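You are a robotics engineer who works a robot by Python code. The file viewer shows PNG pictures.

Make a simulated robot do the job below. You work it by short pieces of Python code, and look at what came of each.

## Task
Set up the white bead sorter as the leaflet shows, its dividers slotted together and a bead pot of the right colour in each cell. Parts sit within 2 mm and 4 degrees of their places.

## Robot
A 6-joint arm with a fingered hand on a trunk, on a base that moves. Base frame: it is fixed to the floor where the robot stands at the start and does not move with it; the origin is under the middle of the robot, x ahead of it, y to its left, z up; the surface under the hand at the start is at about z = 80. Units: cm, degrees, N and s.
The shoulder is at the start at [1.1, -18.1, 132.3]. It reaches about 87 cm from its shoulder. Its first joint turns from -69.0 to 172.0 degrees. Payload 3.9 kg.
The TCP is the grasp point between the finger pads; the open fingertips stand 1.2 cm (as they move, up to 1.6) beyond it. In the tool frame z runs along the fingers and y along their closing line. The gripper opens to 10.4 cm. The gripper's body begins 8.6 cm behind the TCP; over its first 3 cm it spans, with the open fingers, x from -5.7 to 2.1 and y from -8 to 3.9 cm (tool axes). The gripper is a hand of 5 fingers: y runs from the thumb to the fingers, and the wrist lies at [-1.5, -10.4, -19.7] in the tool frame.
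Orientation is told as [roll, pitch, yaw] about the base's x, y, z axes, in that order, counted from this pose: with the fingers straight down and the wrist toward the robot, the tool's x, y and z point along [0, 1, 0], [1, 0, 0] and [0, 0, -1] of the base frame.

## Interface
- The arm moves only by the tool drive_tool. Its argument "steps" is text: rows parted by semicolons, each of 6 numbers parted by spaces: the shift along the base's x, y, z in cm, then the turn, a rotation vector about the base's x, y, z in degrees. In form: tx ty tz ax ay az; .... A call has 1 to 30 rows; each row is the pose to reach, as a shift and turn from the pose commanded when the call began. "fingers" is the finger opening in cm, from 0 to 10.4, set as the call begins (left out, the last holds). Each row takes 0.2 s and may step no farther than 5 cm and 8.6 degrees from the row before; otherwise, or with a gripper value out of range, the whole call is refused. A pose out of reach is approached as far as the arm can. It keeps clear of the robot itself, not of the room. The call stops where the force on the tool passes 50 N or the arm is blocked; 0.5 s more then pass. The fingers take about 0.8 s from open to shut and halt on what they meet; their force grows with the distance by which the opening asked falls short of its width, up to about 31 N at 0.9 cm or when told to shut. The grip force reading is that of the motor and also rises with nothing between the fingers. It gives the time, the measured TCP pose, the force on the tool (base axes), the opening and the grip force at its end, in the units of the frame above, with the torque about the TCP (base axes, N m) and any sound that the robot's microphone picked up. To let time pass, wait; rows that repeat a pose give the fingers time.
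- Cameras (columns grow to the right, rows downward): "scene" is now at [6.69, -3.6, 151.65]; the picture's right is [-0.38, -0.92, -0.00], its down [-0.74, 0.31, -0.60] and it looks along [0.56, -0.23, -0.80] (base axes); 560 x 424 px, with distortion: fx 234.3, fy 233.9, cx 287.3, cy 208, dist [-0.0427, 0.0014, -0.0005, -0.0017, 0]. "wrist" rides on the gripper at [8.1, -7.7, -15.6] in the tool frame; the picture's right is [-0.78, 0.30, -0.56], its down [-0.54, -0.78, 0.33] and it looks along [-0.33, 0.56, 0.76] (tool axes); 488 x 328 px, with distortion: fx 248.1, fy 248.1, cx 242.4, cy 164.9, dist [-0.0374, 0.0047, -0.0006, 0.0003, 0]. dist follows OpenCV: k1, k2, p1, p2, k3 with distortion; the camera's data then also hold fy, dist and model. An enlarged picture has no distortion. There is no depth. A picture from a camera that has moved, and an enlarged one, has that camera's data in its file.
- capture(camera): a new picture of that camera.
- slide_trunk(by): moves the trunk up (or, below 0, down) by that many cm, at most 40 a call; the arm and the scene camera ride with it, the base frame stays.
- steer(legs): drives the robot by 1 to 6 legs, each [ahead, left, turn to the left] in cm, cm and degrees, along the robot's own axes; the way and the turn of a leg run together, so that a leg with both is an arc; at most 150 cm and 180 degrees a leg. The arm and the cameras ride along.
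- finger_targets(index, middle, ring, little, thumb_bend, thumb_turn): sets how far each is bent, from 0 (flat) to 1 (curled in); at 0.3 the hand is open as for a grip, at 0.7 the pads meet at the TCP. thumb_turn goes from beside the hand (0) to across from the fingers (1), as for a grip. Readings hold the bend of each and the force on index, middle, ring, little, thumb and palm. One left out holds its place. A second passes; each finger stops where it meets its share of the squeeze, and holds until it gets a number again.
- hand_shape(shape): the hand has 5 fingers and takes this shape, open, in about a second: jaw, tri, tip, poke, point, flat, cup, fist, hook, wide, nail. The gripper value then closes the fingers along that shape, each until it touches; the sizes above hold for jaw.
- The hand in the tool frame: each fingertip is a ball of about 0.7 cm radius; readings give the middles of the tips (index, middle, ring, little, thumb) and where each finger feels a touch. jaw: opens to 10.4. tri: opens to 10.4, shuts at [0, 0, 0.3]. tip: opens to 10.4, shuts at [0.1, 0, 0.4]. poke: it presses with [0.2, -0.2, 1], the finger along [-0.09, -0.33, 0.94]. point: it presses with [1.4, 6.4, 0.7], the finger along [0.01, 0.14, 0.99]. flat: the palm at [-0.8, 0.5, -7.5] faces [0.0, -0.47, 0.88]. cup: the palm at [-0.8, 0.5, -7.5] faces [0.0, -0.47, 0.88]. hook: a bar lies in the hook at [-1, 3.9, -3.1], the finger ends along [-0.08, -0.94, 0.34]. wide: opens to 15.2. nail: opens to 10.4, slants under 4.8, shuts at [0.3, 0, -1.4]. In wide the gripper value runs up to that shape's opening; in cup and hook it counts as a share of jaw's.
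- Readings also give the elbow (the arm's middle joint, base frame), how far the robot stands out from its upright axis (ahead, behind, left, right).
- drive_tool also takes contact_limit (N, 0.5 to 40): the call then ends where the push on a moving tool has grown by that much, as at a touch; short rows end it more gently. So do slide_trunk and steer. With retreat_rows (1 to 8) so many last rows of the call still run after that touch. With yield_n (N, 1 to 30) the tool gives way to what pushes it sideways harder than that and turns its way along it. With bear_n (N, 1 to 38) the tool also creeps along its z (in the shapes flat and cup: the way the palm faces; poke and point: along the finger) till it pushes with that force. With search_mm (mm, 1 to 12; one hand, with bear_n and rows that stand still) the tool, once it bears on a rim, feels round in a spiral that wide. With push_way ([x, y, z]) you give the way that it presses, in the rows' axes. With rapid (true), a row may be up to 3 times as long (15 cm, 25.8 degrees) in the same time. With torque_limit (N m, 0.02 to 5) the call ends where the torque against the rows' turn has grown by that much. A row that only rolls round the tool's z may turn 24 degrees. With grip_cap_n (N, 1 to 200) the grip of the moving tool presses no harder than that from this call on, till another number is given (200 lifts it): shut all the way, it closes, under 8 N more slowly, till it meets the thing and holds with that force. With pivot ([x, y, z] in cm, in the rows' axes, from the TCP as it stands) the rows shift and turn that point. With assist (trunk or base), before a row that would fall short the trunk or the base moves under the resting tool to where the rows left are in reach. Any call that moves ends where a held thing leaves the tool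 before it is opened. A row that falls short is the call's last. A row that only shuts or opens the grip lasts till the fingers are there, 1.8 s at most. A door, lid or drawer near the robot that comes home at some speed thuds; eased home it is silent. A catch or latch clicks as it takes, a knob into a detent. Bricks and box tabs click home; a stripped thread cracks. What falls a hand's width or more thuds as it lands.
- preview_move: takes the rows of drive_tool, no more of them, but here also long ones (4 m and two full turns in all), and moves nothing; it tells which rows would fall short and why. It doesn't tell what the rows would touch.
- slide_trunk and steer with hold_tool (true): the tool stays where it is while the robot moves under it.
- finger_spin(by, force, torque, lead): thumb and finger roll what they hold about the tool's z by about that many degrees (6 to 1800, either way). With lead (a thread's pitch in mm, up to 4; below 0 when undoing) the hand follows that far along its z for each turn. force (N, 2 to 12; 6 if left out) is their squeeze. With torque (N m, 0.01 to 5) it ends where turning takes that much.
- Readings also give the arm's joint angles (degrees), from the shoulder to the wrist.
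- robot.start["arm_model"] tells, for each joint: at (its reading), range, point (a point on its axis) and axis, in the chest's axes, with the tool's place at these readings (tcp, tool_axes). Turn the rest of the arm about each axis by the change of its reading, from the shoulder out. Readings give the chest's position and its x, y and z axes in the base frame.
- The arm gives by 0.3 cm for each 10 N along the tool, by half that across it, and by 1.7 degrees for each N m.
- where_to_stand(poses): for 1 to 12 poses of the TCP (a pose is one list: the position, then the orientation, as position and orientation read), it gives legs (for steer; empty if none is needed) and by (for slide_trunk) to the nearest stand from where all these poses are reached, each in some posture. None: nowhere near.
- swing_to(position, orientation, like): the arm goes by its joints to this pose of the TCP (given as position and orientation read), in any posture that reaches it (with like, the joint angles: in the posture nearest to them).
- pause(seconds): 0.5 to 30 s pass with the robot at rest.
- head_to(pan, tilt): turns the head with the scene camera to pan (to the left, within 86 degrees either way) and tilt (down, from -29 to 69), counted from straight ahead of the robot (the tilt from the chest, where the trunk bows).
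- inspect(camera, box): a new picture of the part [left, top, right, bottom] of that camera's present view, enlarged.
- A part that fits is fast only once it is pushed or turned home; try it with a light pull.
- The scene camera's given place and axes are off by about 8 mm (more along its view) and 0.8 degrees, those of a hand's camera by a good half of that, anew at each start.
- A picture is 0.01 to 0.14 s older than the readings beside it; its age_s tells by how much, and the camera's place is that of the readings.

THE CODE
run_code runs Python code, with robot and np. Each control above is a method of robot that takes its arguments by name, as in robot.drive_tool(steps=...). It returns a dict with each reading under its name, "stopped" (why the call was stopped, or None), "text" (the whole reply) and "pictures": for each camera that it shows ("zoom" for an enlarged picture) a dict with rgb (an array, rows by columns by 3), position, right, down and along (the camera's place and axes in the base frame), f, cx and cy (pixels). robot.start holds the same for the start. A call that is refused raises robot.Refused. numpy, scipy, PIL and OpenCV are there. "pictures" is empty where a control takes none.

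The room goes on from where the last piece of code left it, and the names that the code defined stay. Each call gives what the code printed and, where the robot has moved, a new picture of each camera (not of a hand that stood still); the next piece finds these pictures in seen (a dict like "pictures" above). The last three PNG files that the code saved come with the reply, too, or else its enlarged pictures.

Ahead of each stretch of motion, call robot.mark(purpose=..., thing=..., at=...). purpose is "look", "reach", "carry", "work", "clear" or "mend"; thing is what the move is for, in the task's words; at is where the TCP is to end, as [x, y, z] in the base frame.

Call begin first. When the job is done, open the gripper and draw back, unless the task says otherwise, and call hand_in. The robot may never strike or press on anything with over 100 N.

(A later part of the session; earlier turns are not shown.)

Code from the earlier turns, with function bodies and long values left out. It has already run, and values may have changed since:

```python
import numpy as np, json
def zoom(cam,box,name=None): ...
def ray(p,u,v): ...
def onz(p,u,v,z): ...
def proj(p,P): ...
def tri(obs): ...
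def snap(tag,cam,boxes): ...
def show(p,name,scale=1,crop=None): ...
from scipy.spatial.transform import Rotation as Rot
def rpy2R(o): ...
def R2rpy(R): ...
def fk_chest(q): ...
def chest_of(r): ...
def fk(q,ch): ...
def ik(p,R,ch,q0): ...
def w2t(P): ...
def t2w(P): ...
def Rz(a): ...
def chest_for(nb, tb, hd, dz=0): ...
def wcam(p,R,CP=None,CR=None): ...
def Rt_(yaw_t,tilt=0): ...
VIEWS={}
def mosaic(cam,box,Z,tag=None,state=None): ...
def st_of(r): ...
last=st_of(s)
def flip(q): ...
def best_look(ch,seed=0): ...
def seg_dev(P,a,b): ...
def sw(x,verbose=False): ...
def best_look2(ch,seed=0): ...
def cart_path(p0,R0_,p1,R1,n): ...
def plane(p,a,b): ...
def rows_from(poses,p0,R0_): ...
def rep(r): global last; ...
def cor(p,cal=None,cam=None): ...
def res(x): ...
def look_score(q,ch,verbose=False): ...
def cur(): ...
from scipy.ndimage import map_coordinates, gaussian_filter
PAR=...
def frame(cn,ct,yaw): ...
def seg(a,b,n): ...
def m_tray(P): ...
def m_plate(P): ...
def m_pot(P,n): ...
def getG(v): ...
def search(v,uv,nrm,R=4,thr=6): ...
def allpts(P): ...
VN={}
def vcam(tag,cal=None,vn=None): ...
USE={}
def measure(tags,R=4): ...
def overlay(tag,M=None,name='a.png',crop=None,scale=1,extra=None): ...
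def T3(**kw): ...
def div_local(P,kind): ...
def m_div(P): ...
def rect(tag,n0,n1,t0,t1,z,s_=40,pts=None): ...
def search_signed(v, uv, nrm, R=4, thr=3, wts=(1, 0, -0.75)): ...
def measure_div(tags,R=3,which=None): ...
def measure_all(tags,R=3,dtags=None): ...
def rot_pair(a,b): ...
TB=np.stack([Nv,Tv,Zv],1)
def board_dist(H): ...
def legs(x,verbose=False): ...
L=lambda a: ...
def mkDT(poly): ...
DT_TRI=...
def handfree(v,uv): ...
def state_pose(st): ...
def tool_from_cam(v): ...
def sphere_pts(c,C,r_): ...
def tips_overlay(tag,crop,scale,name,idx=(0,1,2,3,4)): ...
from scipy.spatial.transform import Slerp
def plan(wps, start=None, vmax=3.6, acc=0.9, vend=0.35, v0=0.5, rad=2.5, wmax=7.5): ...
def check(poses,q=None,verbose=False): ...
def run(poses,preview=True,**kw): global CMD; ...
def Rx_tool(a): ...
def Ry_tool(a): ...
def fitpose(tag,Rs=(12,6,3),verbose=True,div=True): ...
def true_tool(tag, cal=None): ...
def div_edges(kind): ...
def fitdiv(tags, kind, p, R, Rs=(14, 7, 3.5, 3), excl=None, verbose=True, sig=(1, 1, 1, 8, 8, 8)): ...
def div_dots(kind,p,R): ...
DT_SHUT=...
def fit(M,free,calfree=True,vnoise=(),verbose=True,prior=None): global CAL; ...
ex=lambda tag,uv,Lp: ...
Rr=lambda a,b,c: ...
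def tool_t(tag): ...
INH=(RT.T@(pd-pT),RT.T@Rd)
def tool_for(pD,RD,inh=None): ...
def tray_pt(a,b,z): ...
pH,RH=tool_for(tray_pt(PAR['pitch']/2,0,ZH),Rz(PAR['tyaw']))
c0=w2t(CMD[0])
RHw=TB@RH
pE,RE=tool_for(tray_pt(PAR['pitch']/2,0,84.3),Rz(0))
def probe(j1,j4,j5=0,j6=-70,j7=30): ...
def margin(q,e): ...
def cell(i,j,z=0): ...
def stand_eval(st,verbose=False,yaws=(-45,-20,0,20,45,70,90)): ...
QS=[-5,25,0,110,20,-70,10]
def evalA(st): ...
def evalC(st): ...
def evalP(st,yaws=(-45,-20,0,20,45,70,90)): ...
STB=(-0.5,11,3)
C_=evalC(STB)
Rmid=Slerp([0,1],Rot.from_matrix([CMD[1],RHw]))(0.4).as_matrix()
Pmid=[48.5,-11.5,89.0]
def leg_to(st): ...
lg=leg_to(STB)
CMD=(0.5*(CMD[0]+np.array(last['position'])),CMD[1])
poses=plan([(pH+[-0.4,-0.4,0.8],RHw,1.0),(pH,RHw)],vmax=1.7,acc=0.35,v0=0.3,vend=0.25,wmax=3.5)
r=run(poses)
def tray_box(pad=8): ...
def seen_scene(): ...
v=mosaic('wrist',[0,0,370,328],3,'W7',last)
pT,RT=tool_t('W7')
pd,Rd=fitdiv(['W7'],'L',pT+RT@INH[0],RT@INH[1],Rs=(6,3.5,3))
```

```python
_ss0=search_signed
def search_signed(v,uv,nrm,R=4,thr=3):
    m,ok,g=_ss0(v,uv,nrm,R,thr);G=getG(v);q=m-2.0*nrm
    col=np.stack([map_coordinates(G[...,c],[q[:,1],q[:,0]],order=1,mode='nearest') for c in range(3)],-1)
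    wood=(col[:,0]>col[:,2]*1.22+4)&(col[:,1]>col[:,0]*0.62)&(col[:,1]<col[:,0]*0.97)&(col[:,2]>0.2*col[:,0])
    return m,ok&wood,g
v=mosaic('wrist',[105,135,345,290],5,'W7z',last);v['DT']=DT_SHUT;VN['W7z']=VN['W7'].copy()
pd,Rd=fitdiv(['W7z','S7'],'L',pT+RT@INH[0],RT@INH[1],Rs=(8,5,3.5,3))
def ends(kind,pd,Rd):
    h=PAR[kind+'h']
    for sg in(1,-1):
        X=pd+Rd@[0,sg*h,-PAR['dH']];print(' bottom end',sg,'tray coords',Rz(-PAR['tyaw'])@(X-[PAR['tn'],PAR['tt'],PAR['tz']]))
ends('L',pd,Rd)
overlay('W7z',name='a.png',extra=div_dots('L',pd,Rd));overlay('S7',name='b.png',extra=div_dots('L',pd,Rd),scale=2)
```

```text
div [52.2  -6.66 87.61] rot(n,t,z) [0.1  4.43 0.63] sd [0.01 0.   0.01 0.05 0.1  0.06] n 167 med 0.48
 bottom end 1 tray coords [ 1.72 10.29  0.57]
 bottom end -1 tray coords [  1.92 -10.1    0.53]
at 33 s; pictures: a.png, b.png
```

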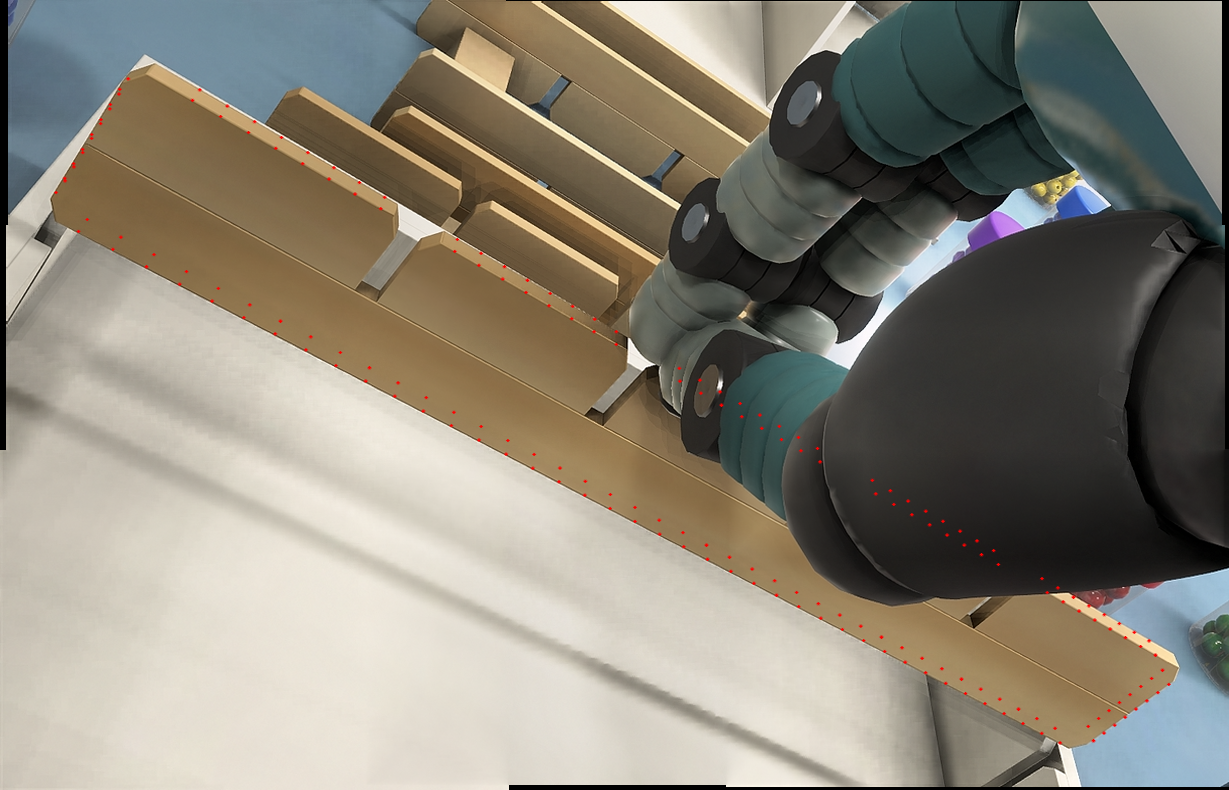

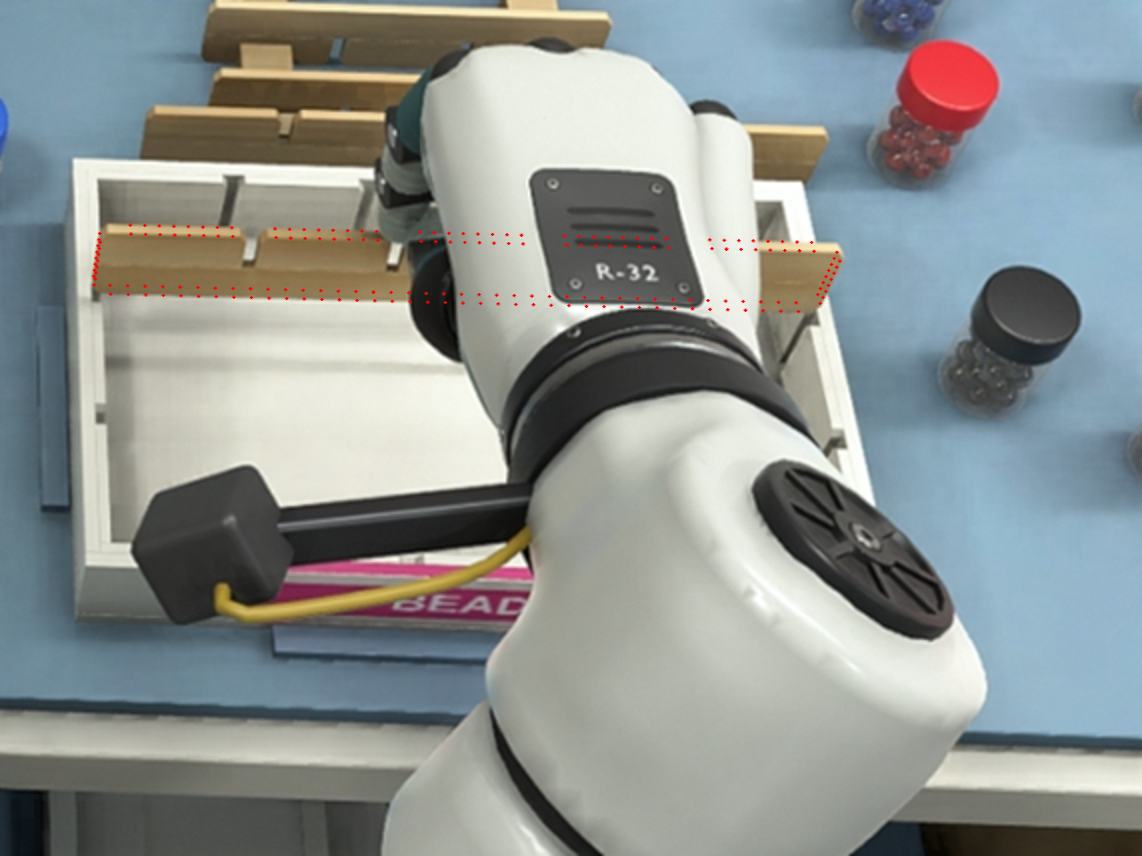

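```python
def corrected(pd,Rd,pD,RD):
    # commanded tool pose that takes the held part from (pd,Rd) to (pD,RD); table coords in, base frame out
    pc,Rc=w2t(CMD[0]),TB.T@CMD[1];dR=RD@Rd.T
    return t2w(np.array(pD)+dR@(pc-pd)),TB@dR@Rc
def interp(a,b,fr):
    sl=Slerp([0,1],Rot.from_matrix([a[1],b[1]]));return [(a[0]+(b[0]-a[0])*f,sl(f).as_matrix()) for f in fr]
tgt=corrected(pd,Rd,tray_pt(PAR['pitch']/2,0,84.35+2.71+0.12),Rz(PAR['tyaw']))
r=run(interp(CMD,tgt,[.3,.7,1]))
def look_div(tag,kind,p_,R_,wbox=[105,135,345,290],suse=None,wuse=None,DTm=None,verbose=True):
    v=mosaic('wrist',[0,0,370,328],3,'W'+tag,last);v['DT']=DT_SHUT if DTm is None else DTm;USE['W'+tag]=wuse or (lambda k:True)
    fitpose('W'+tag,div=False,verbose=verbose)
    v=mosaic('wrist',wbox,5,'W'+tag+'z',last);v['DT']=VIEWS['W'+tag]['DT'];VN['W'+tag+'z']=VN['W'+tag].copy()
    v2=mosaic('scene',tray_box(10),6,'S'+tag,last);USE['S'+tag]=suse or (lambda k:True);fitpose('S'+tag,Rs=(5,3),div=False,verbose=verbose)
    pT,RT=tool_t('W'+tag);print('tool',pT,R2rpy(TB@RT))
    if p_ is None: p_,R_=pT+RT@INH[0],RT@INH[1]
    pd,Rd=fitdiv(['W'+tag+'z','S'+tag],kind,p_,R_,Rs=(10,5,3.5,3));ends(kind,pd,Rd)
    overlay('W'+tag+'z',name='a.png',extra=div_dots(kind,pd,Rd));overlay('S'+tag,name='b.png',extra=div_dots(kind,pd,Rd),scale=1.7)
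    return pd,Rd,pT,RT
INH=(RT.T@(pd-pT),RT.T@Rd)
pd,Rd,pT,RT=look_div('8','L',None,None)
```

```text
stopped None | t 34.3 | tcp(table) [51.74 -5.58 87.72] rpy [1.4, -33.1, -21.6] | F [-1.06 -0.29 -0.3 ] T [-0.02, -0.01, -0.03] | w 0.0 gf 16.3 | ff [0.1, 0.1, 0.0, 0.0, 0.0, 0.0] | q [-22.2, 17.8, 0.0, 101.0, -52.6, -27.3, 78.1]
W8 VN [ 0.01  0.02 -0.08 -0.03  0.08 -0.06] n 251 med 0.23520173625814603
S8 VN [ 0.01  0.02  0.01  0.01  0.02 -0.01] n 231 med 0.14749856450846285
tool [51.69 -5.52 87.7 ] [  1.46 -33.09 -21.71]
div [52.13 -6.85 87.03] rot(n,t,z) [-0.04  1.02 -0.05] sd [0.01 0.   0.01 0.04 0.1  0.05] n 158 med 0.28
 bottom end 1 tray coords [ 1.93 10.08 -0.05]
 bottom end -1 tray coords [  1.9  -10.3   -0.03]
at 34 s; pictures: scene, wrist, a.png, b.png
```

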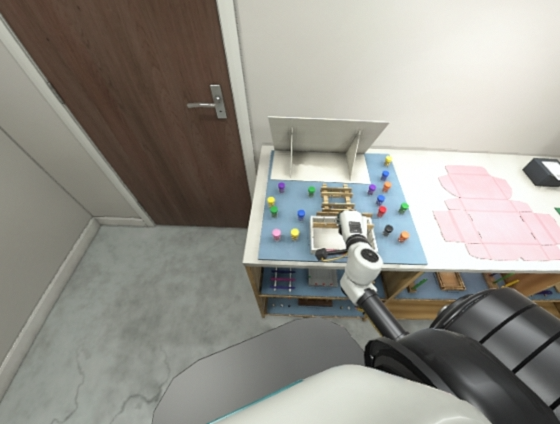

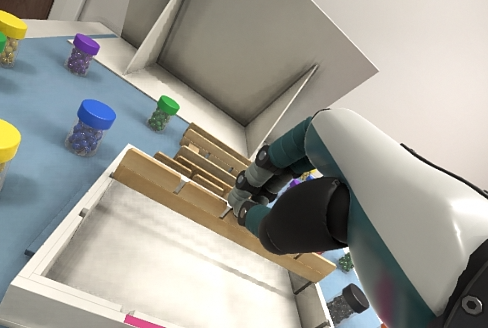

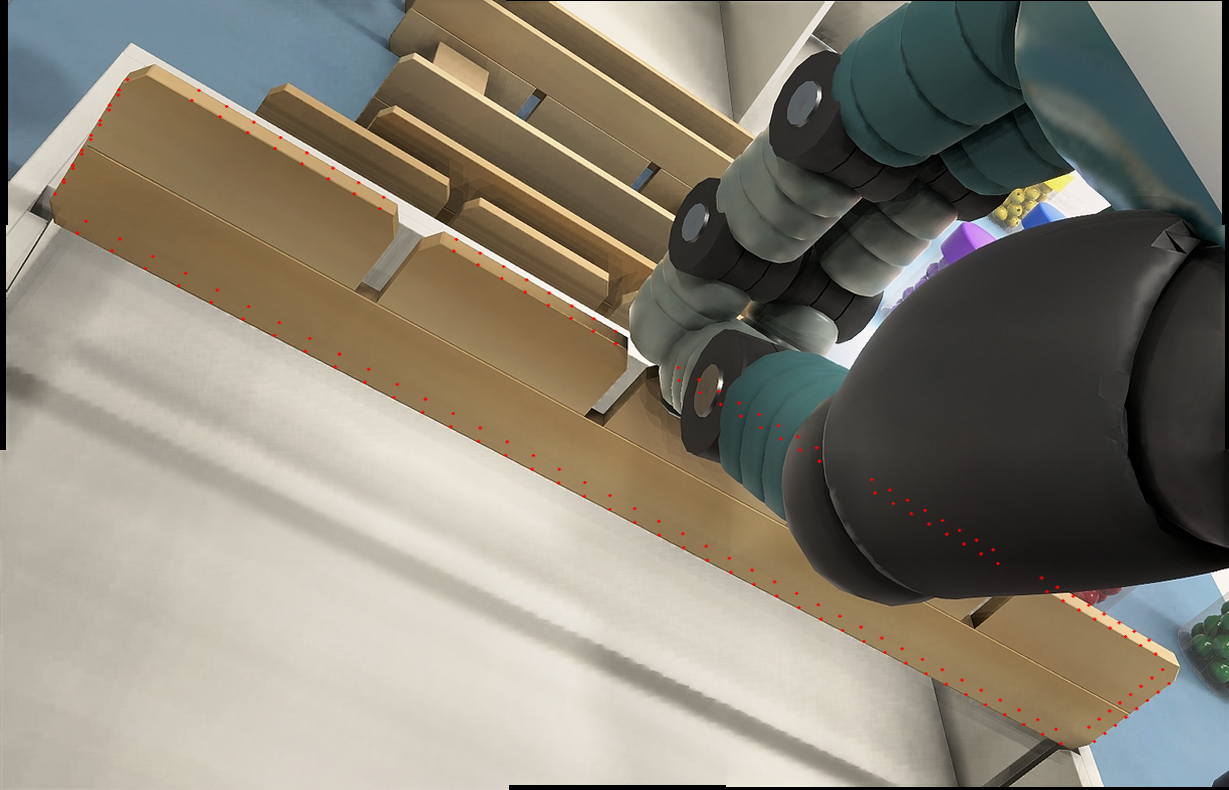

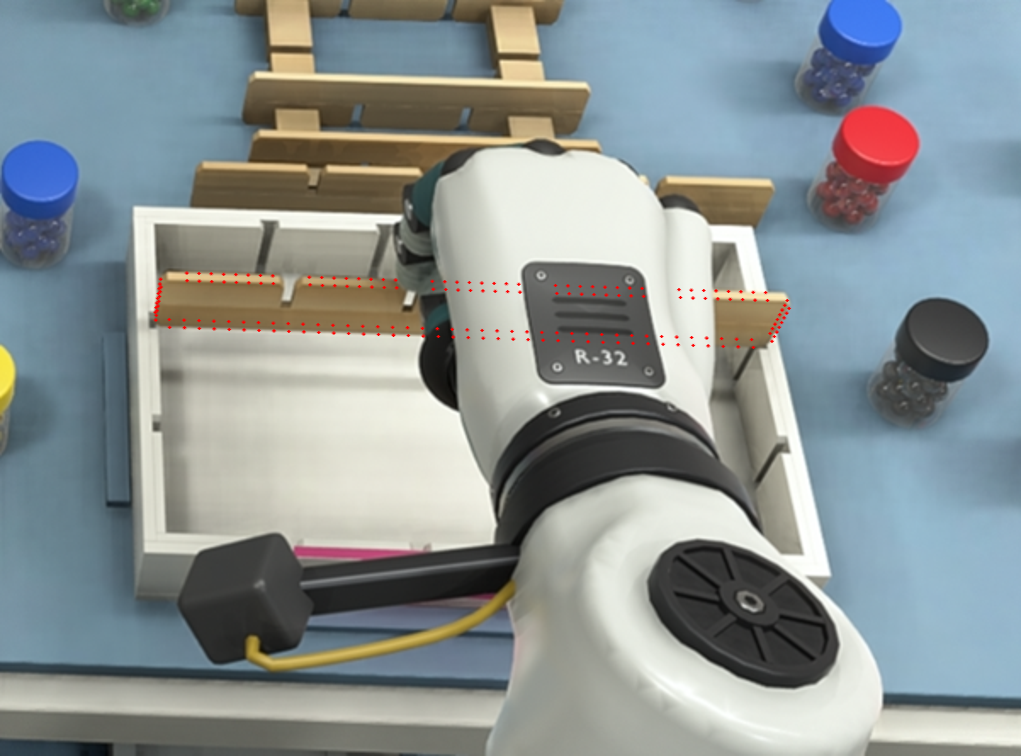

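```python
tgt=corrected(pd,Rd,tray_pt(PAR['pitch']/2,0,87.03),Rr(0,0.5,PAR['tyaw']))
poses=[(tgt[0]+[0,0,-z],tgt[1]) for z in (0.05,0.25,0.5,0.85,1.3,1.75,2.15,2.45,2.7)]
r=run(poses,contact_limit=4);print(r['text'][:600])
pd,Rd,pT,RT=look_div('9','L',None,None)
```

```text
stopped None | t 36.5 | tcp(table) [51.78 -5.39 85.11] rpy [1.5, -33.6, -21.6] | F [-0.53  0.55 -0.4 ] T [-0.01, -0.02, -0.01] | w 0.0 gf 16.2 | ff [0.0, 0.1, 0.0, 0.0, 0.1, 0.0] | q [-21.2, 17.9, 0.0, 94.0, -64.2, -23.7, 90.9]
time_s: 36.5
position: [46.58, -23.26, 85.11]
orientation: [1.5, -33.6, -21.6]
ft_force: [-0.3, 0.7, -0.4]
torque: [-0.01, -0.02, -0.01]
gripper_width: 0.0
gripper_force: 16.2
shape: tri
bend: [0.71, 0.71, 1.0, 1.0, 0.73, 1.0]
finger forces: [0.0, 0.1, 0.0, 0.0, 0.1, 0.0]
fingertips: [[0.82, 0.37, 0.23], [-0.93, 0.28, 0.29], [-2.5, -0.55, -6.5], [-3.69, -0.57, -7.1], [0.1, -0.15, 0.09]]
joint angles: [-21.2, 17.9, 0.0, 94.0, -64.2, -23.7, 90.9]
elbow: [-2.32, -17.88, 101.7]
joints allow a turn about the tool's z of: [60.0, -200.0]
trunk travel left (down, up): [-42.5, 3.2]
robot x, y, heading:
W9 VN [ 0.06 -0.06  0.09 -0.   -0.07  0.03] n 247 med 0.3776560884957405
S9 VN [ 0.38  0.18 -0.11  0.11 -0.22 -0.02] n 251 med 0.26051566236629864
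tool [51.75 -5.42 85.11] [  1.72 -33.54 -21.72]
div [52.17 -6.76 84.44] rot(n,t,z) [0.52 2.53 0.24] sd [0.01 1.   0.01 0.07 0.11 0.1 ] n 127 med 0.32
 bottom end 1 tray coords [ 1.85 10.2  -2.53]
 bottom end -1 tray coords [  1.92 -10.18  -2.72]
at 37 s; pictures: scene, wrist, a.png, b.png
```

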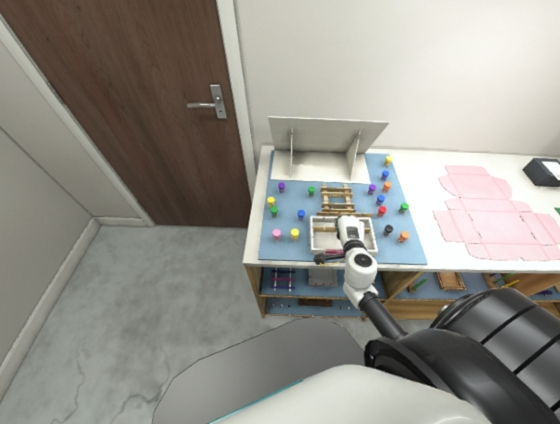

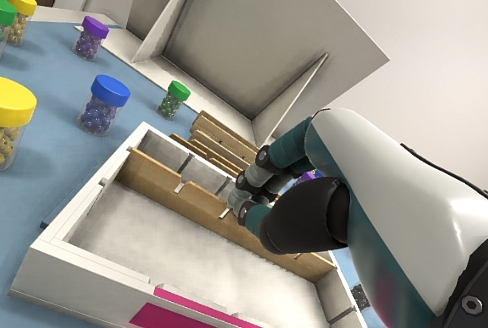

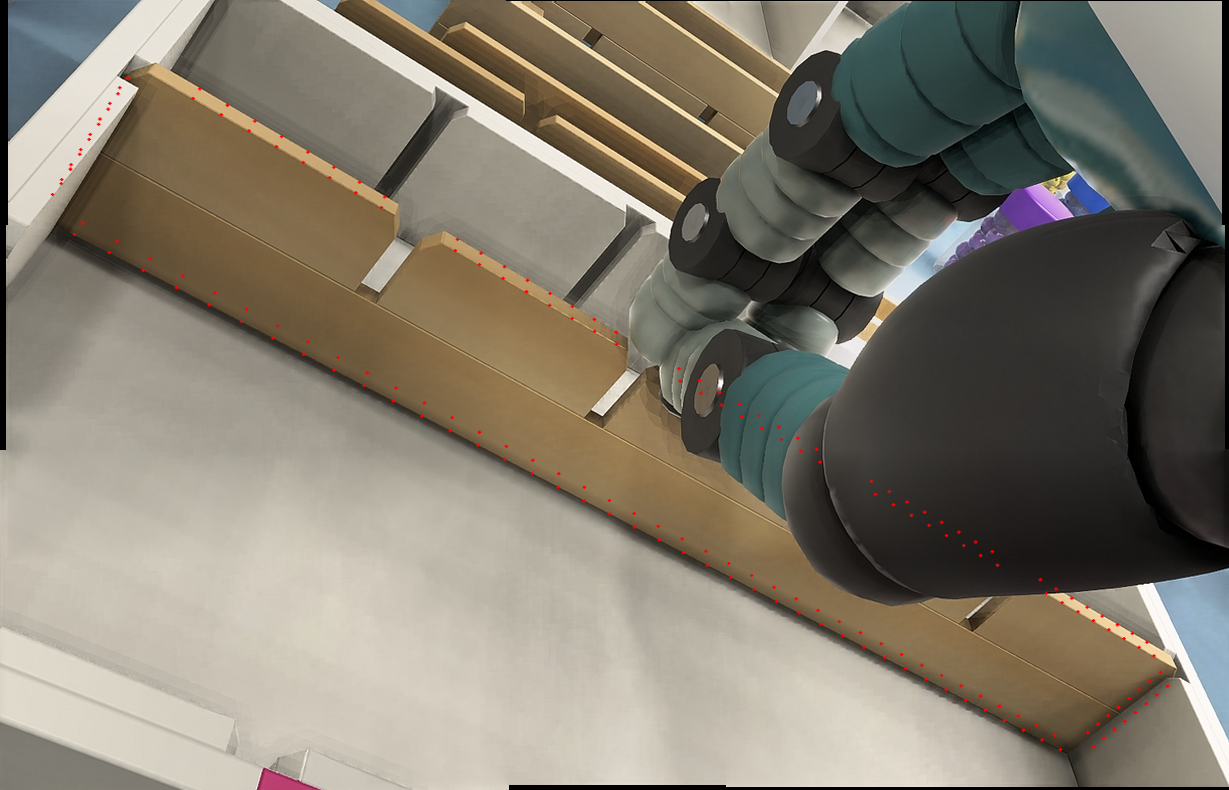

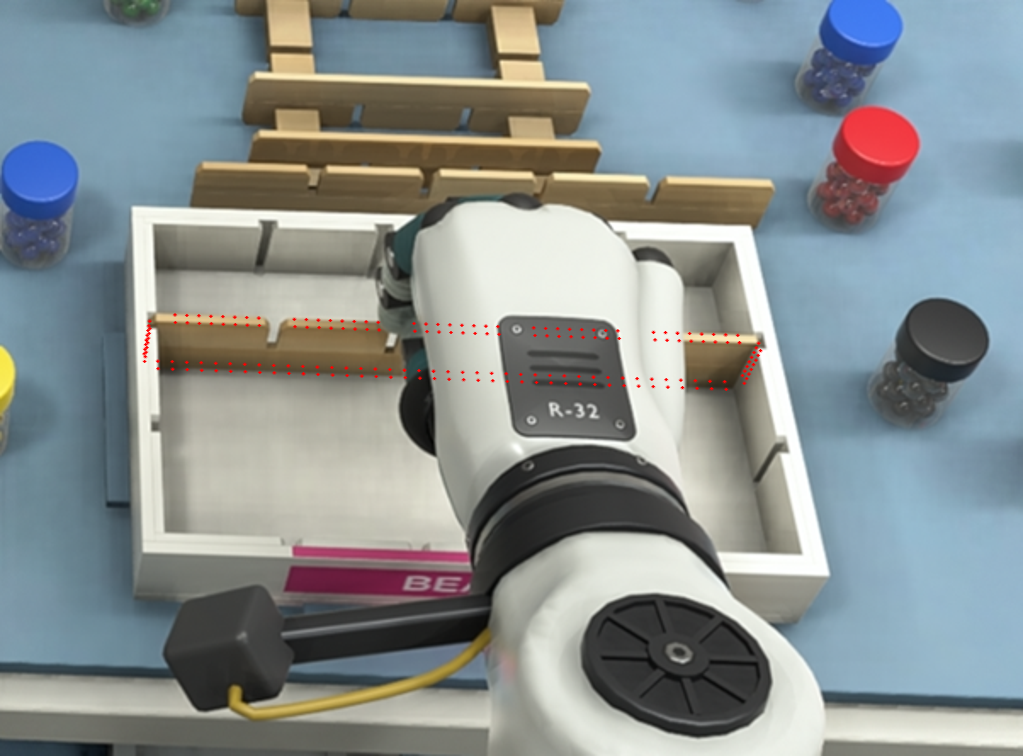

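```python
robot.mark(purpose='work',thing='long divider',at=L(CMD[0]+[0,0,-0.3]))
poses=[(CMD[0]+[0,0,-z],CMD[1]) for z in (0.12,0.24,0.36,0.48,0.6)]
r=run(poses,preview=False,contact_limit=5);print(r['text'][:700])
```

```text
stopped stopped in row 5: the force on the tool changed by as much as was asked; the commanded pose now lies on the row's line, as far along as the tool got | t 38.1 | tcp(table) [51.73 -5.36 84.87] rpy [1.5, -33.6, -21.5] | F [ 0.02 -0.63  1.9 ] T [-0.02, 0.0, 0.01] | w 0.0 gf 16.2 | ff [0.0, 0.0, 0.0, 0.0, 0.0, 0.0] | q [-21.1, 17.8, 0.0, 93.7, -64.8, -23.5, 91.5]
time_s: 38.1
position: [46.54, -23.21, 84.87]
orientation: [1.5, -33.6, -21.5]
ft_force: [-0.2, -0.6, 1.9]
torque: [-0.02, 0.0, 0.01]
gripper_width: 0.0
gripper_force: 16.2
shape: tri
bend: [0.71, 0.71, 1.0, 1.0, 0.73, 1.0]
finger forces: [0.0, 0.0, 0.0, 0.0, 0.0, 0.0]
fingertips: [[0.82, 0.37, 0.23], [-0.92, 0.36, 0.3], [-2.5, -0.55, -6.5], [-3.69, -0.57, -7.1], [0.08, -0.03, 0.01]]
joint angles: [-21.1, 17.8, 0.0, 93.7, -64.8, -23.5, 91.5]
elbow: [-2.23, -18.07, 101.92]
joints allow a turn about the tool's z of: [60.0, -200.0]
trunk travel left (down, up): [-42.5, 3.2]
robot x, y, heading: [3.77, 10.8, 3.3]
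stands out: [43.0, 32.3, 28.4, 40.7]
chest position: [0.79, 9.94, 132.19]
chest axe
at 38 s; pictures: scene, wrist
```

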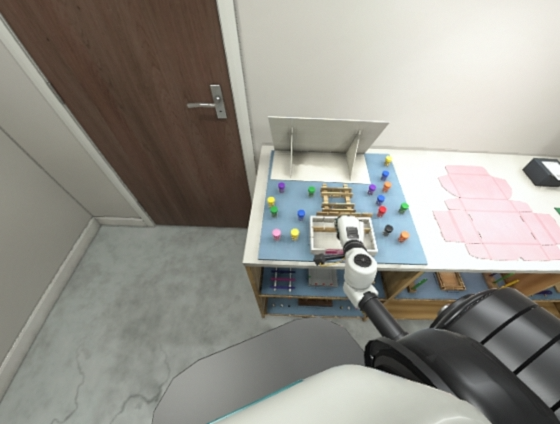

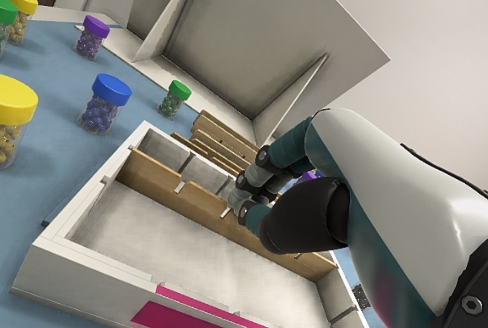

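```python
CMD=(CMD[0]+[0,0,-0.08],CMD[1])
pT6,RT6=tool_t('W6')
for nm,a,b in (('thumbIP',(849,497),(557,497)),('idxDIP',(833,297),(507,409)),('idxPIP',(964,153),(523,333))):
    X,e=T3(W6z=a,S6=(b[0]/2,b[1]/2));print(nm,RT6.T@(X-pT6),e)
pT0,RT0=tool_t('W0')
X,e=T3(W0=(700+158/1.5,320+940/1.5),S0=(510+598/3.5,30+745/3.5));print('thumbIP open',RT0.T@(X-pT0),e)
# single-view estimates, cap plane at tool x = +0.9
for tag,nm,uv in (('W3t','thumbIP 2.6',(232/1.6,866/1.6)),('W3t','idxDIP 2.6',(351/1.6,101/1.6)),('W6z','thumbIP shut',(849,497))):
    pT_,RT_=tool_t(tag);o,d_=ray(vcam(tag),*uv);o=RT_.T@(w2t(o)-pT_);d_=RT_.T@w2t(d_)
    for x_ in((0.9,1.05) if 'thumb' in nm else (1.55,1.7)): print(nm,o+d_*(x_-o[0])/d_[0])
tips_overlay('W6z',(700,200,1100,620),2.5,'a.png',idx=(0,1,4));tips_overlay('S0',(620,130,770,330),4.5,'b.png')
```

```text
thumbIP [ 0.65 -0.95 -1.35] [0.05 0.05]
idxDIP [ 1.66  1.12 -1.28] [0.02 0.02]
idxPIP [ 1.84  2.13 -3.57] [0. 0.]
thumbIP open [ 0.97 -5.31 -2.02] [0.02 0.02]
thumbIP 2.6 [ 0.9  -3.13 -1.89]
thumbIP 2.6 [ 1.05 -3.23 -2.17]
idxDIP 2.6 [ 1.55  3.06 -0.83]
idxDIP 2.6 [ 1.7   2.81 -1.17]
thumbIP shut [ 0.9  -1.24 -1.86]
thumbIP shut [ 1.05 -1.38 -2.15]
at 38 s; pictures: a.png, b.png
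```

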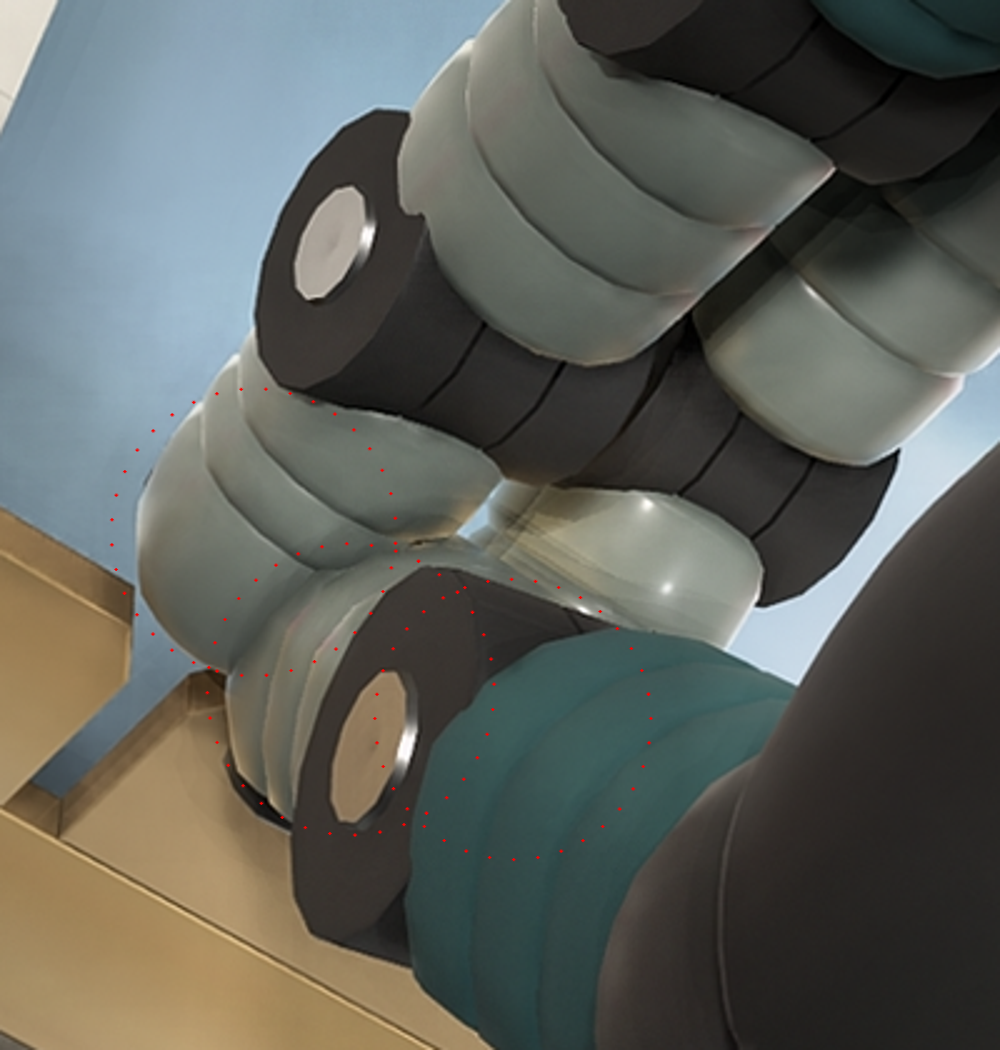

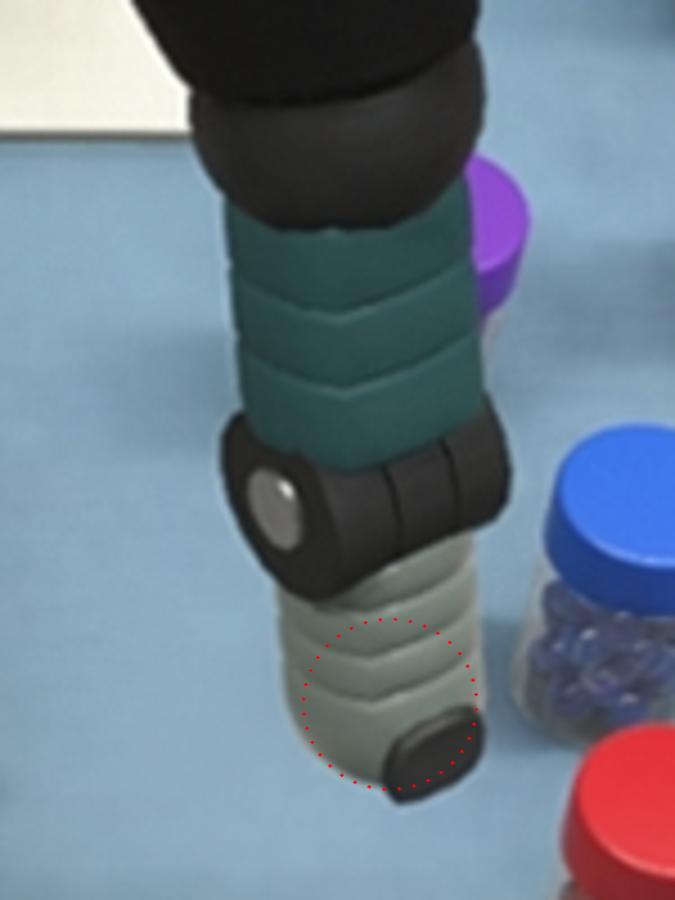

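```python
RG2=Rt_(0.05)@Rx_tool(3)
G2=np.array([PAR['L2n']+0.01+0.07,-15.1,83.62])
c0=w2t(CMD[0]);Rq=Slerp([0,1],Rot.from_matrix([CMD[1],RG2]))
robot.mark(purpose='clear',thing='long divider',at=L(CMD[0]+[0,0,2]))
r=run([(CMD[0]+[0,0,z],CMD[1]) for z in (0.03,0.06,0.3,0.9,1.7)],preview=False,fingers=0.9);print(r['fingertips'])
robot.mark(purpose='reach',thing='second long divider',at=L(t2w(G2)))
poses=plan([(c0+[2,-2.5,3.2],Rq(0.3).as_matrix(),2),(G2+[-0.5,0.6,3.4],RG2,1.2),(G2+[0,0,1.7],RG2)],vmax=3,acc=0.8,wmax=7)
check(poses,verbose=True);r=run(poses);print(r['fingertips'])
v=mosaic('wrist',[0,0,370,328],3,'W10',last);v['DT']=DT_TRI;USE['W10']=lambda k:k[:2]!='L1'
fitpose('W10');pT,RT=tool_t('W10');print(pT,R2rpy(TB@RT))
overlay('W10',name='a.png')
```

```text
stopped None | t 39.9 | tcp(table) [51.79 -5.39 86.55] rpy [1.5, -33.5, -21.6] | F [0.12 0.26 0.5 ] T [-0.01, -0.02, 0.03] | w 0.94 gf 0.1 | ff [0.0, 0.1, 0.0, 0.0, 0.0, 0.0] | q [-21.7, 17.7, 0.0, 97.9, -58.0, -25.4, 83.8]
[[0.91, 1.24, 0.3], [-0.84, 1.15, 0.39], [-2.46, -0.69, -5.5], [-3.64, -0.83, -6.18], [-0.08, -1.17, 0.25]]
ik worst 0.0 min [-21.05  18.37   0.    90.43 -50.41 -62.49  27.97] max [  0.66  37.73   0.   105.53  21.76 -26.78  76.95] maxstep 15.573115124377011
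stopped None | t 43.1 | tcp(table) [ 59.3  -14.94  85.33] rpy [0.0, 3.1, -20.4] | F [ 0.57 -0.96  0.7 ] T [-0.01, 0.01, -0.01] | w 0.94 gf 0.0 | ff [0.0, 0.0, 0.0, 0.0, 0.1, 0.0] | q [0.5, 36.9, 0.0, 91.6, 21.4, -61.1, 28.3]
[[0.91, 1.24, 0.3], [-0.84, 1.15, 0.39], [-2.46, -0.69, -5.5], [-3.64, -0.83, -6.18], [-0.08, -1.17, 0.25]]
W10 VN [-0.02 -0.03  0.04 -0.01 -0.03 -0.07] n 376 med 0.27180311611422875
[ 59.28 -15.01  85.45] [  0.13   3.19 -20.29]
at 43 s; pictures: scene, wrist, a.png
```

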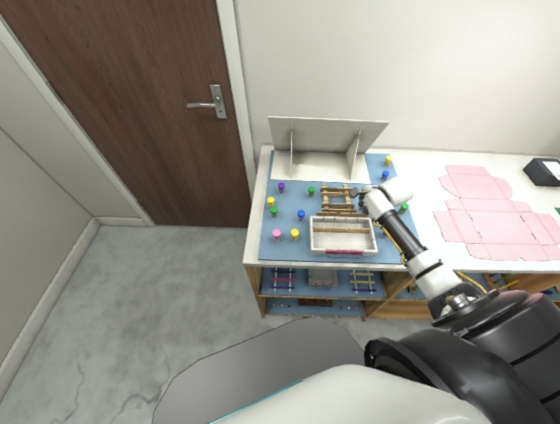

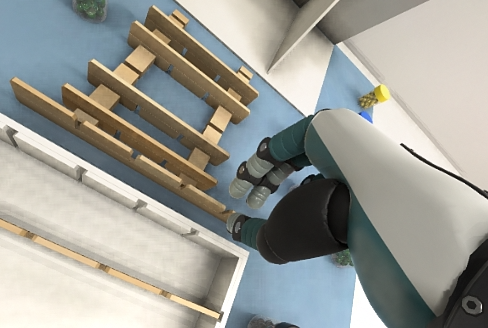

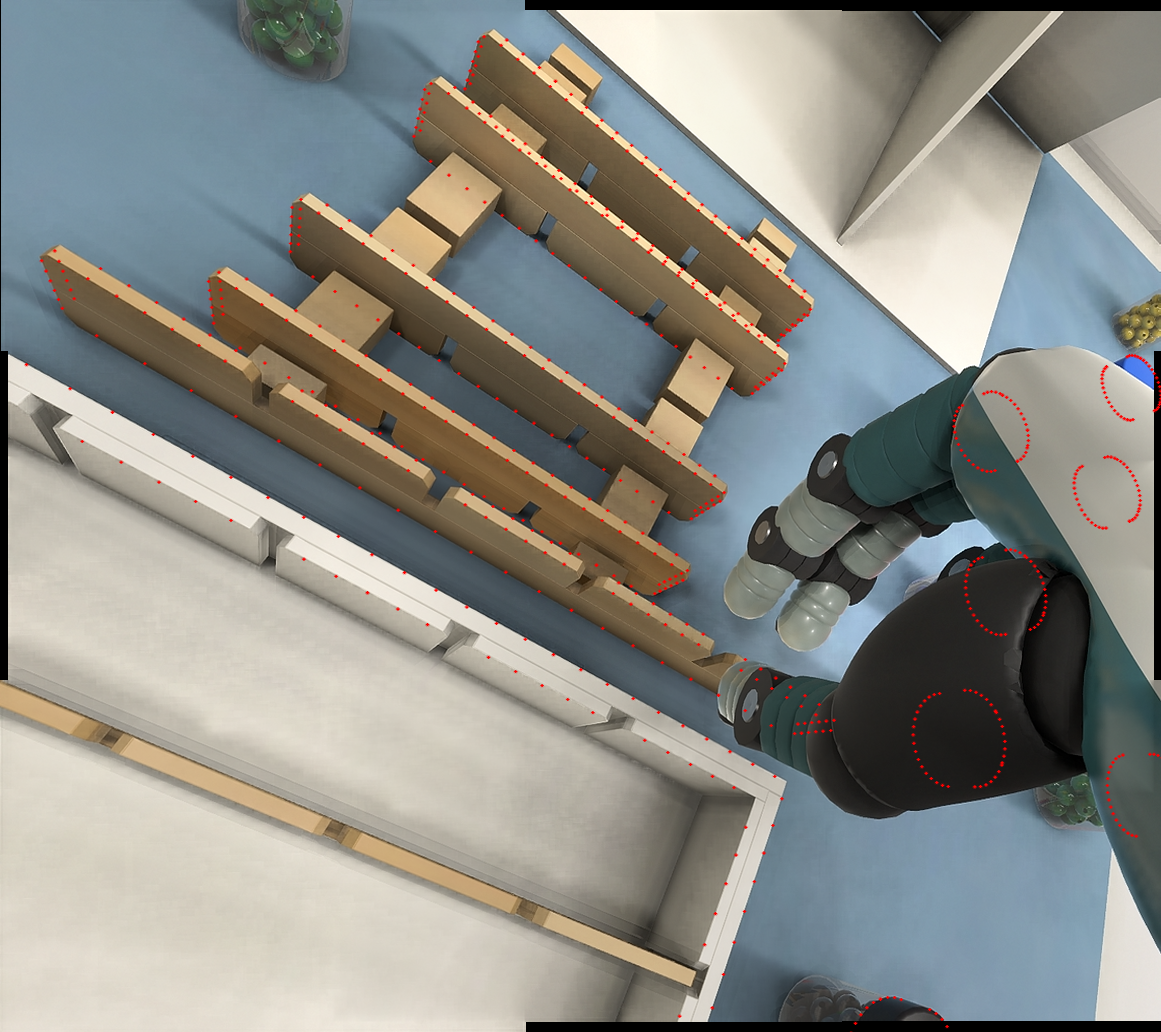

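```python
def work_box():
    c=seen_scene();uv=proj(c,t2w([[n,t,z] for n in(42,75) for t in(-34,21) for z in(81,86)]))
    return [uv[:,0].min(),uv[:,1].min(),uv[:,0].max(),uv[:,1].max()]
WB=work_box();v2=mosaic('scene',WB,6,'S10',last);USE['S10']=lambda k:k[:2]!='L1';fitpose('S10',Rs=(5,3))
M=measure_all(['W10','S10'],R=4);fit(M,['tn','tt','tyaw'],calfree=False,vnoise=['W10','S10'])
pT,RT=tool_t('W10');print(pT)
fitdiv(['W10','S10'],'L',tray_pt(2,0,84.3),Rz(0),Rs=(5,3))
dP=G2-pT;print(dP)
tgt=(CMD[0]+t2w(dP),Rz(-0.2)@CMD[1])
poses=[(CMD[0]+t2w([dP[0],dP[1],dP[2]*f]),tgt[1]) for f in(.2,.45,.7,.87,1)]
r=run(poses,contact_limit=4);print(r.get('touch'))
v=mosaic('wrist',[0,0,370,328],3,'W11',last);v['DT']=DT_TRI;USE['W11']=USE['W10']
fitpose('W11');pT,RT=tool_t('W11');print(pT,R2rpy(TB@RT))
show(zoom('wrist',[190,160,290,260]),'a.png',2)
```

```text
S10 VN [ 0.27 -0.04 -0.18 -0.03 -0.16  0.01] n 763 med 0.2767299757071685
med|e| {'S10': 0.13, 'W10': 0.15}
{'tn': (50.2, 0.0), 'tt': (-6.7, 0.01), 'tyaw': (0.08, 0.03)}
W10 [-0.07 -0.03  0.05 -0.    0.04 -0.02]
S10 [ 0.03  0.02 -0.03  0.02 -0.    0.  ]
[ 59.29 -14.99  85.42]
div [52.18 -6.67 84.34] rot(n,t,z) [ 0.04 -2.2   0.13] sd [0.   1.   0.01 0.07 0.21 0.02] n 162 med 0.19
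[-0.06 -0.11 -1.8 ]
stopped None | t 44.4 | tcp(table) [ 59.09 -15.07  83.72] rpy [0.1, 3.1, -20.4] | F [0.03 0.76 0.7 ] T [0.03, 0.07, -0.01] | w 0.94 gf 0.1 | ff [0.1, 0.0, 0.1, 0.0, 0.9, 0.1] | q [0.6, 35.4, 0.0, 89.1, 20.5, -58.7, 27.3]
[None, None, None, None, [0.06, -2.36, -0.32]]
W11 VN [-0.02 -0.09 -0.1  -0.    0.01  0.01] n 362 med 0.2028183121468338
[ 59.13 -15.11  83.77] [  0.06   3.12 -20.38]
at 44 s; pictures: scene, wrist, a.png
```

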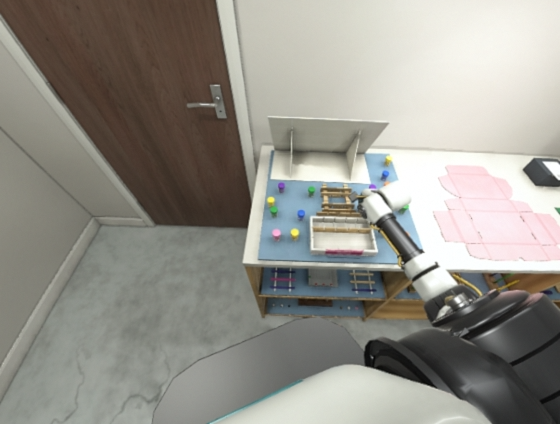

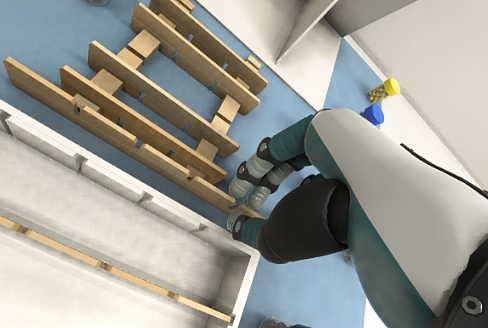

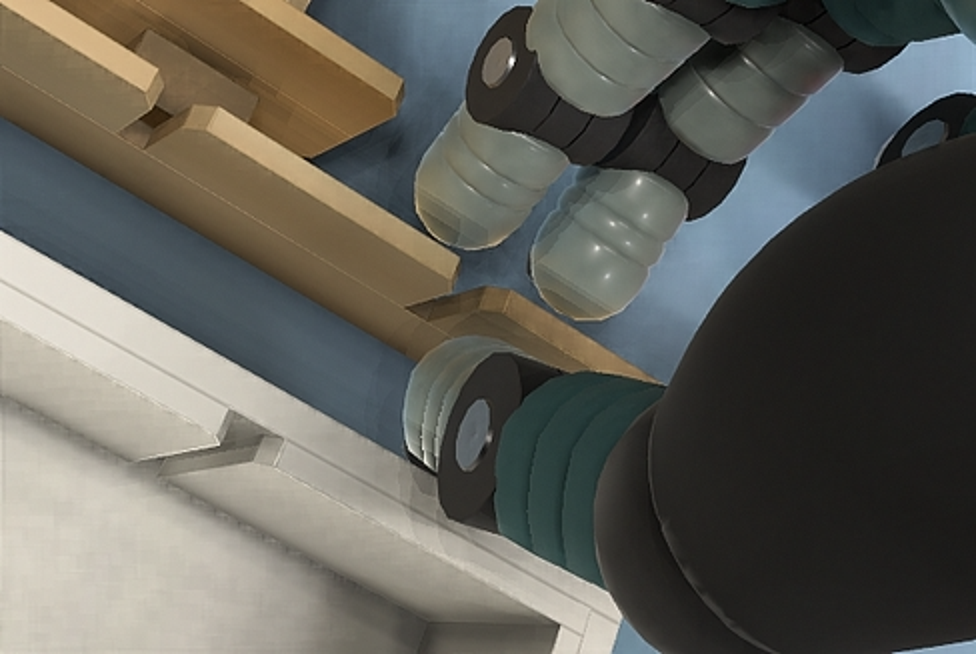

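```python
r=run([(CMD[0]+t2w([0.12,0,-0.08]),CMD[1]),(CMD[0]+t2w([0.14,0,-0.22]),CMD[1])],preview=False);print(r.get('touch'))
r=robot.drive_tool(steps='0 0 0 0 0 0',fingers=0,grip_cap_n=12);rep(r);print(r['fingertips'],r.get('touch'),r['bend'])
show(zoom('wrist',[190,160,290,260]),'a.png',2)
```

```text
stopped None | t 45.2 | tcp(table) [ 59.32 -15.17  83.4 ] rpy [0.0, 3.2, -20.4] | F [ 0.11 -0.28 -0.3 ] T [0.03, 0.01, -0.03] | w 1.03 gf 0.0 | ff [0.0, 0.0, 0.0, 0.0, 0.4, 0.1] | q [1.0, 34.9, 0.0, 88.1, 20.2, -58.3, 26.7]
[None, None, None, None, [0.05, -2.53, -0.73]]
stopped None | t 46.8 | tcp(table) [ 59.3  -15.15  83.39] rpy [0.1, 3.1, -20.4] | F [-0.57  0.1  -0.3 ] T [0.02, -0.03, 0.0] | w 0.13 gf 12.5 | ff [5.2, 4.8, 0.0, 0.1, 10.0, 0.0] | q [1.0, 34.9, 0.0, 88.1, 20.2, -58.3, 26.8]
[[0.79, 0.57, 0.42], [-0.95, 0.67, 0.35], [-2.43, -0.71, -5.97], [-3.55, -0.74, -6.55], [0.06, -0.69, 0.18]] [[0.74, 0.12, 0.28], [-0.92, 0.1, 0.32], None, None, [0.0, -0.22, 0.36]] [0.7, 0.7, 0.98, 0.99, 0.69, 1.0]
at 47 s; pictures: scene, wrist, a.png
```

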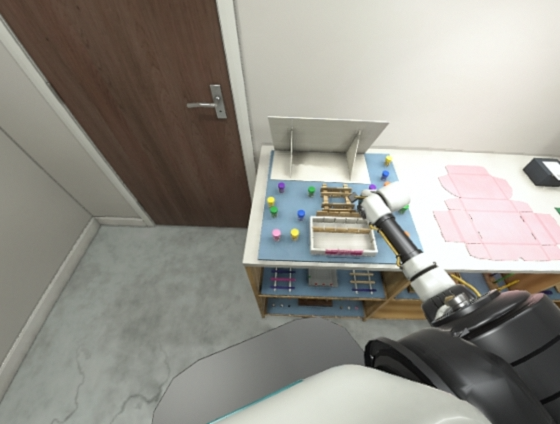

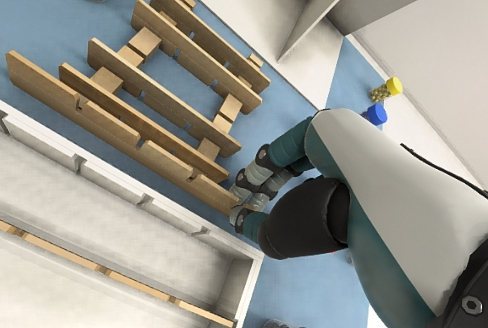

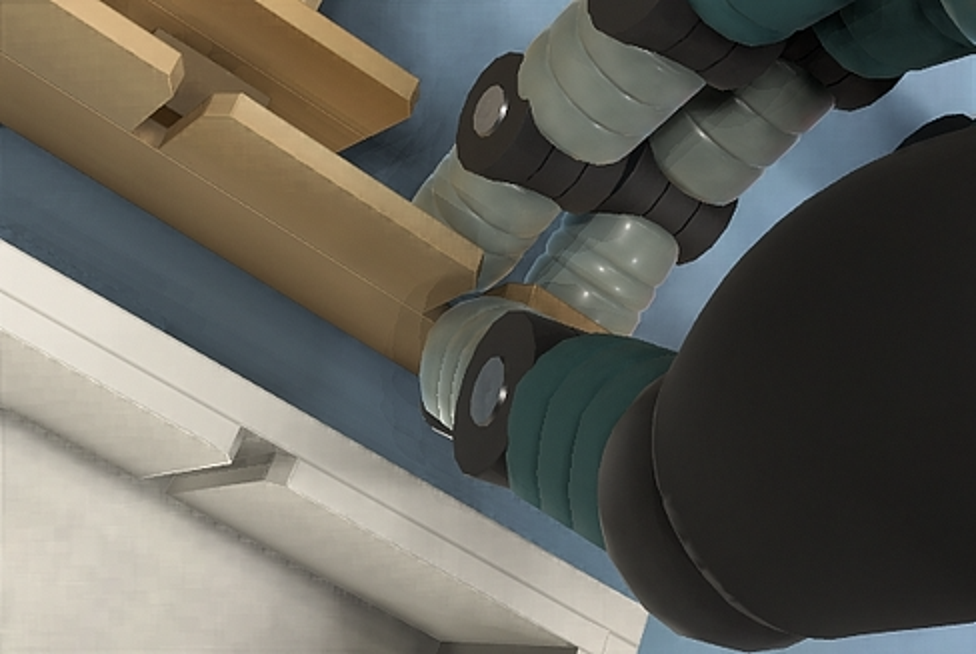

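```python
robot.mark(purpose='carry',thing='second long divider',at=L(t2w([48.2,-13.2,83.8])))
r=run([(CMD[0]+[0,0,z],CMD[1]) for z in (0.25,0.6,1.1,1.8,2.7,3.5,4.0)],preview=False);print(r['fingertips'],r.get('touch'))
pd,Rd,pT,RT=look_div('12','L',[59.2,-8.63,87.86],Rz(0),wbox=[0,30,260,240],wuse=lambda k:True)
INH=(RT.T@(pd-pT),RT.T@Rd);print(INH[0])
```

```text
stopped None | t 48.6 | tcp(table) [ 59.35 -15.27  87.37] rpy [0.0, 3.1, -20.4] | F [-0.13 -0.8  -0.2 ] T [-0.01, -0.01, 0.03] | w 0.15 gf 12.3 | ff [4.8, 5.0, 0.0, 0.0, 9.7, 0.0] | q [-0.1, 39.4, 0.0, 94.7, 23.1, -63.3, 30.0]
[[0.79, 0.57, 0.42], [-0.91, 0.48, 0.33], [-2.48, -0.52, -6.47], [-3.75, -0.58, -7.0], [0.01, -0.81, 0.16]] [[0.79, 0.18, 0.3], [-0.9, 0.08, 0.33], None, None, [-0.03, -0.23, 0.3]]
W12 VN [ 0.02  0.01  0.1   0.32 -0.01 -0.26] n 101 med 0.5276223599655797
S12 VN [ 0.19  0.01  0.06 -0.   -0.12 -0.26] n 230 med 0.2590755158830552
tool [ 59.44 -15.21  87.32] [  0.03   3.02 -20.05]
div [59.43 -8.73 87.72] rot(n,t,z) [-1.71  7.66 -0.2 ] sd [0.01 0.01 0.02 0.14 0.06 0.08] n 196 med 0.26
 bottom end 1 tray coords [8.89 8.06 0.38]
 bottom end -1 tray coords [  8.83 -12.31   0.99]
[ 6.48  0.03 -0.4 ]
at 49 s; pictures: scene, wrist, a.png, b.png
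```

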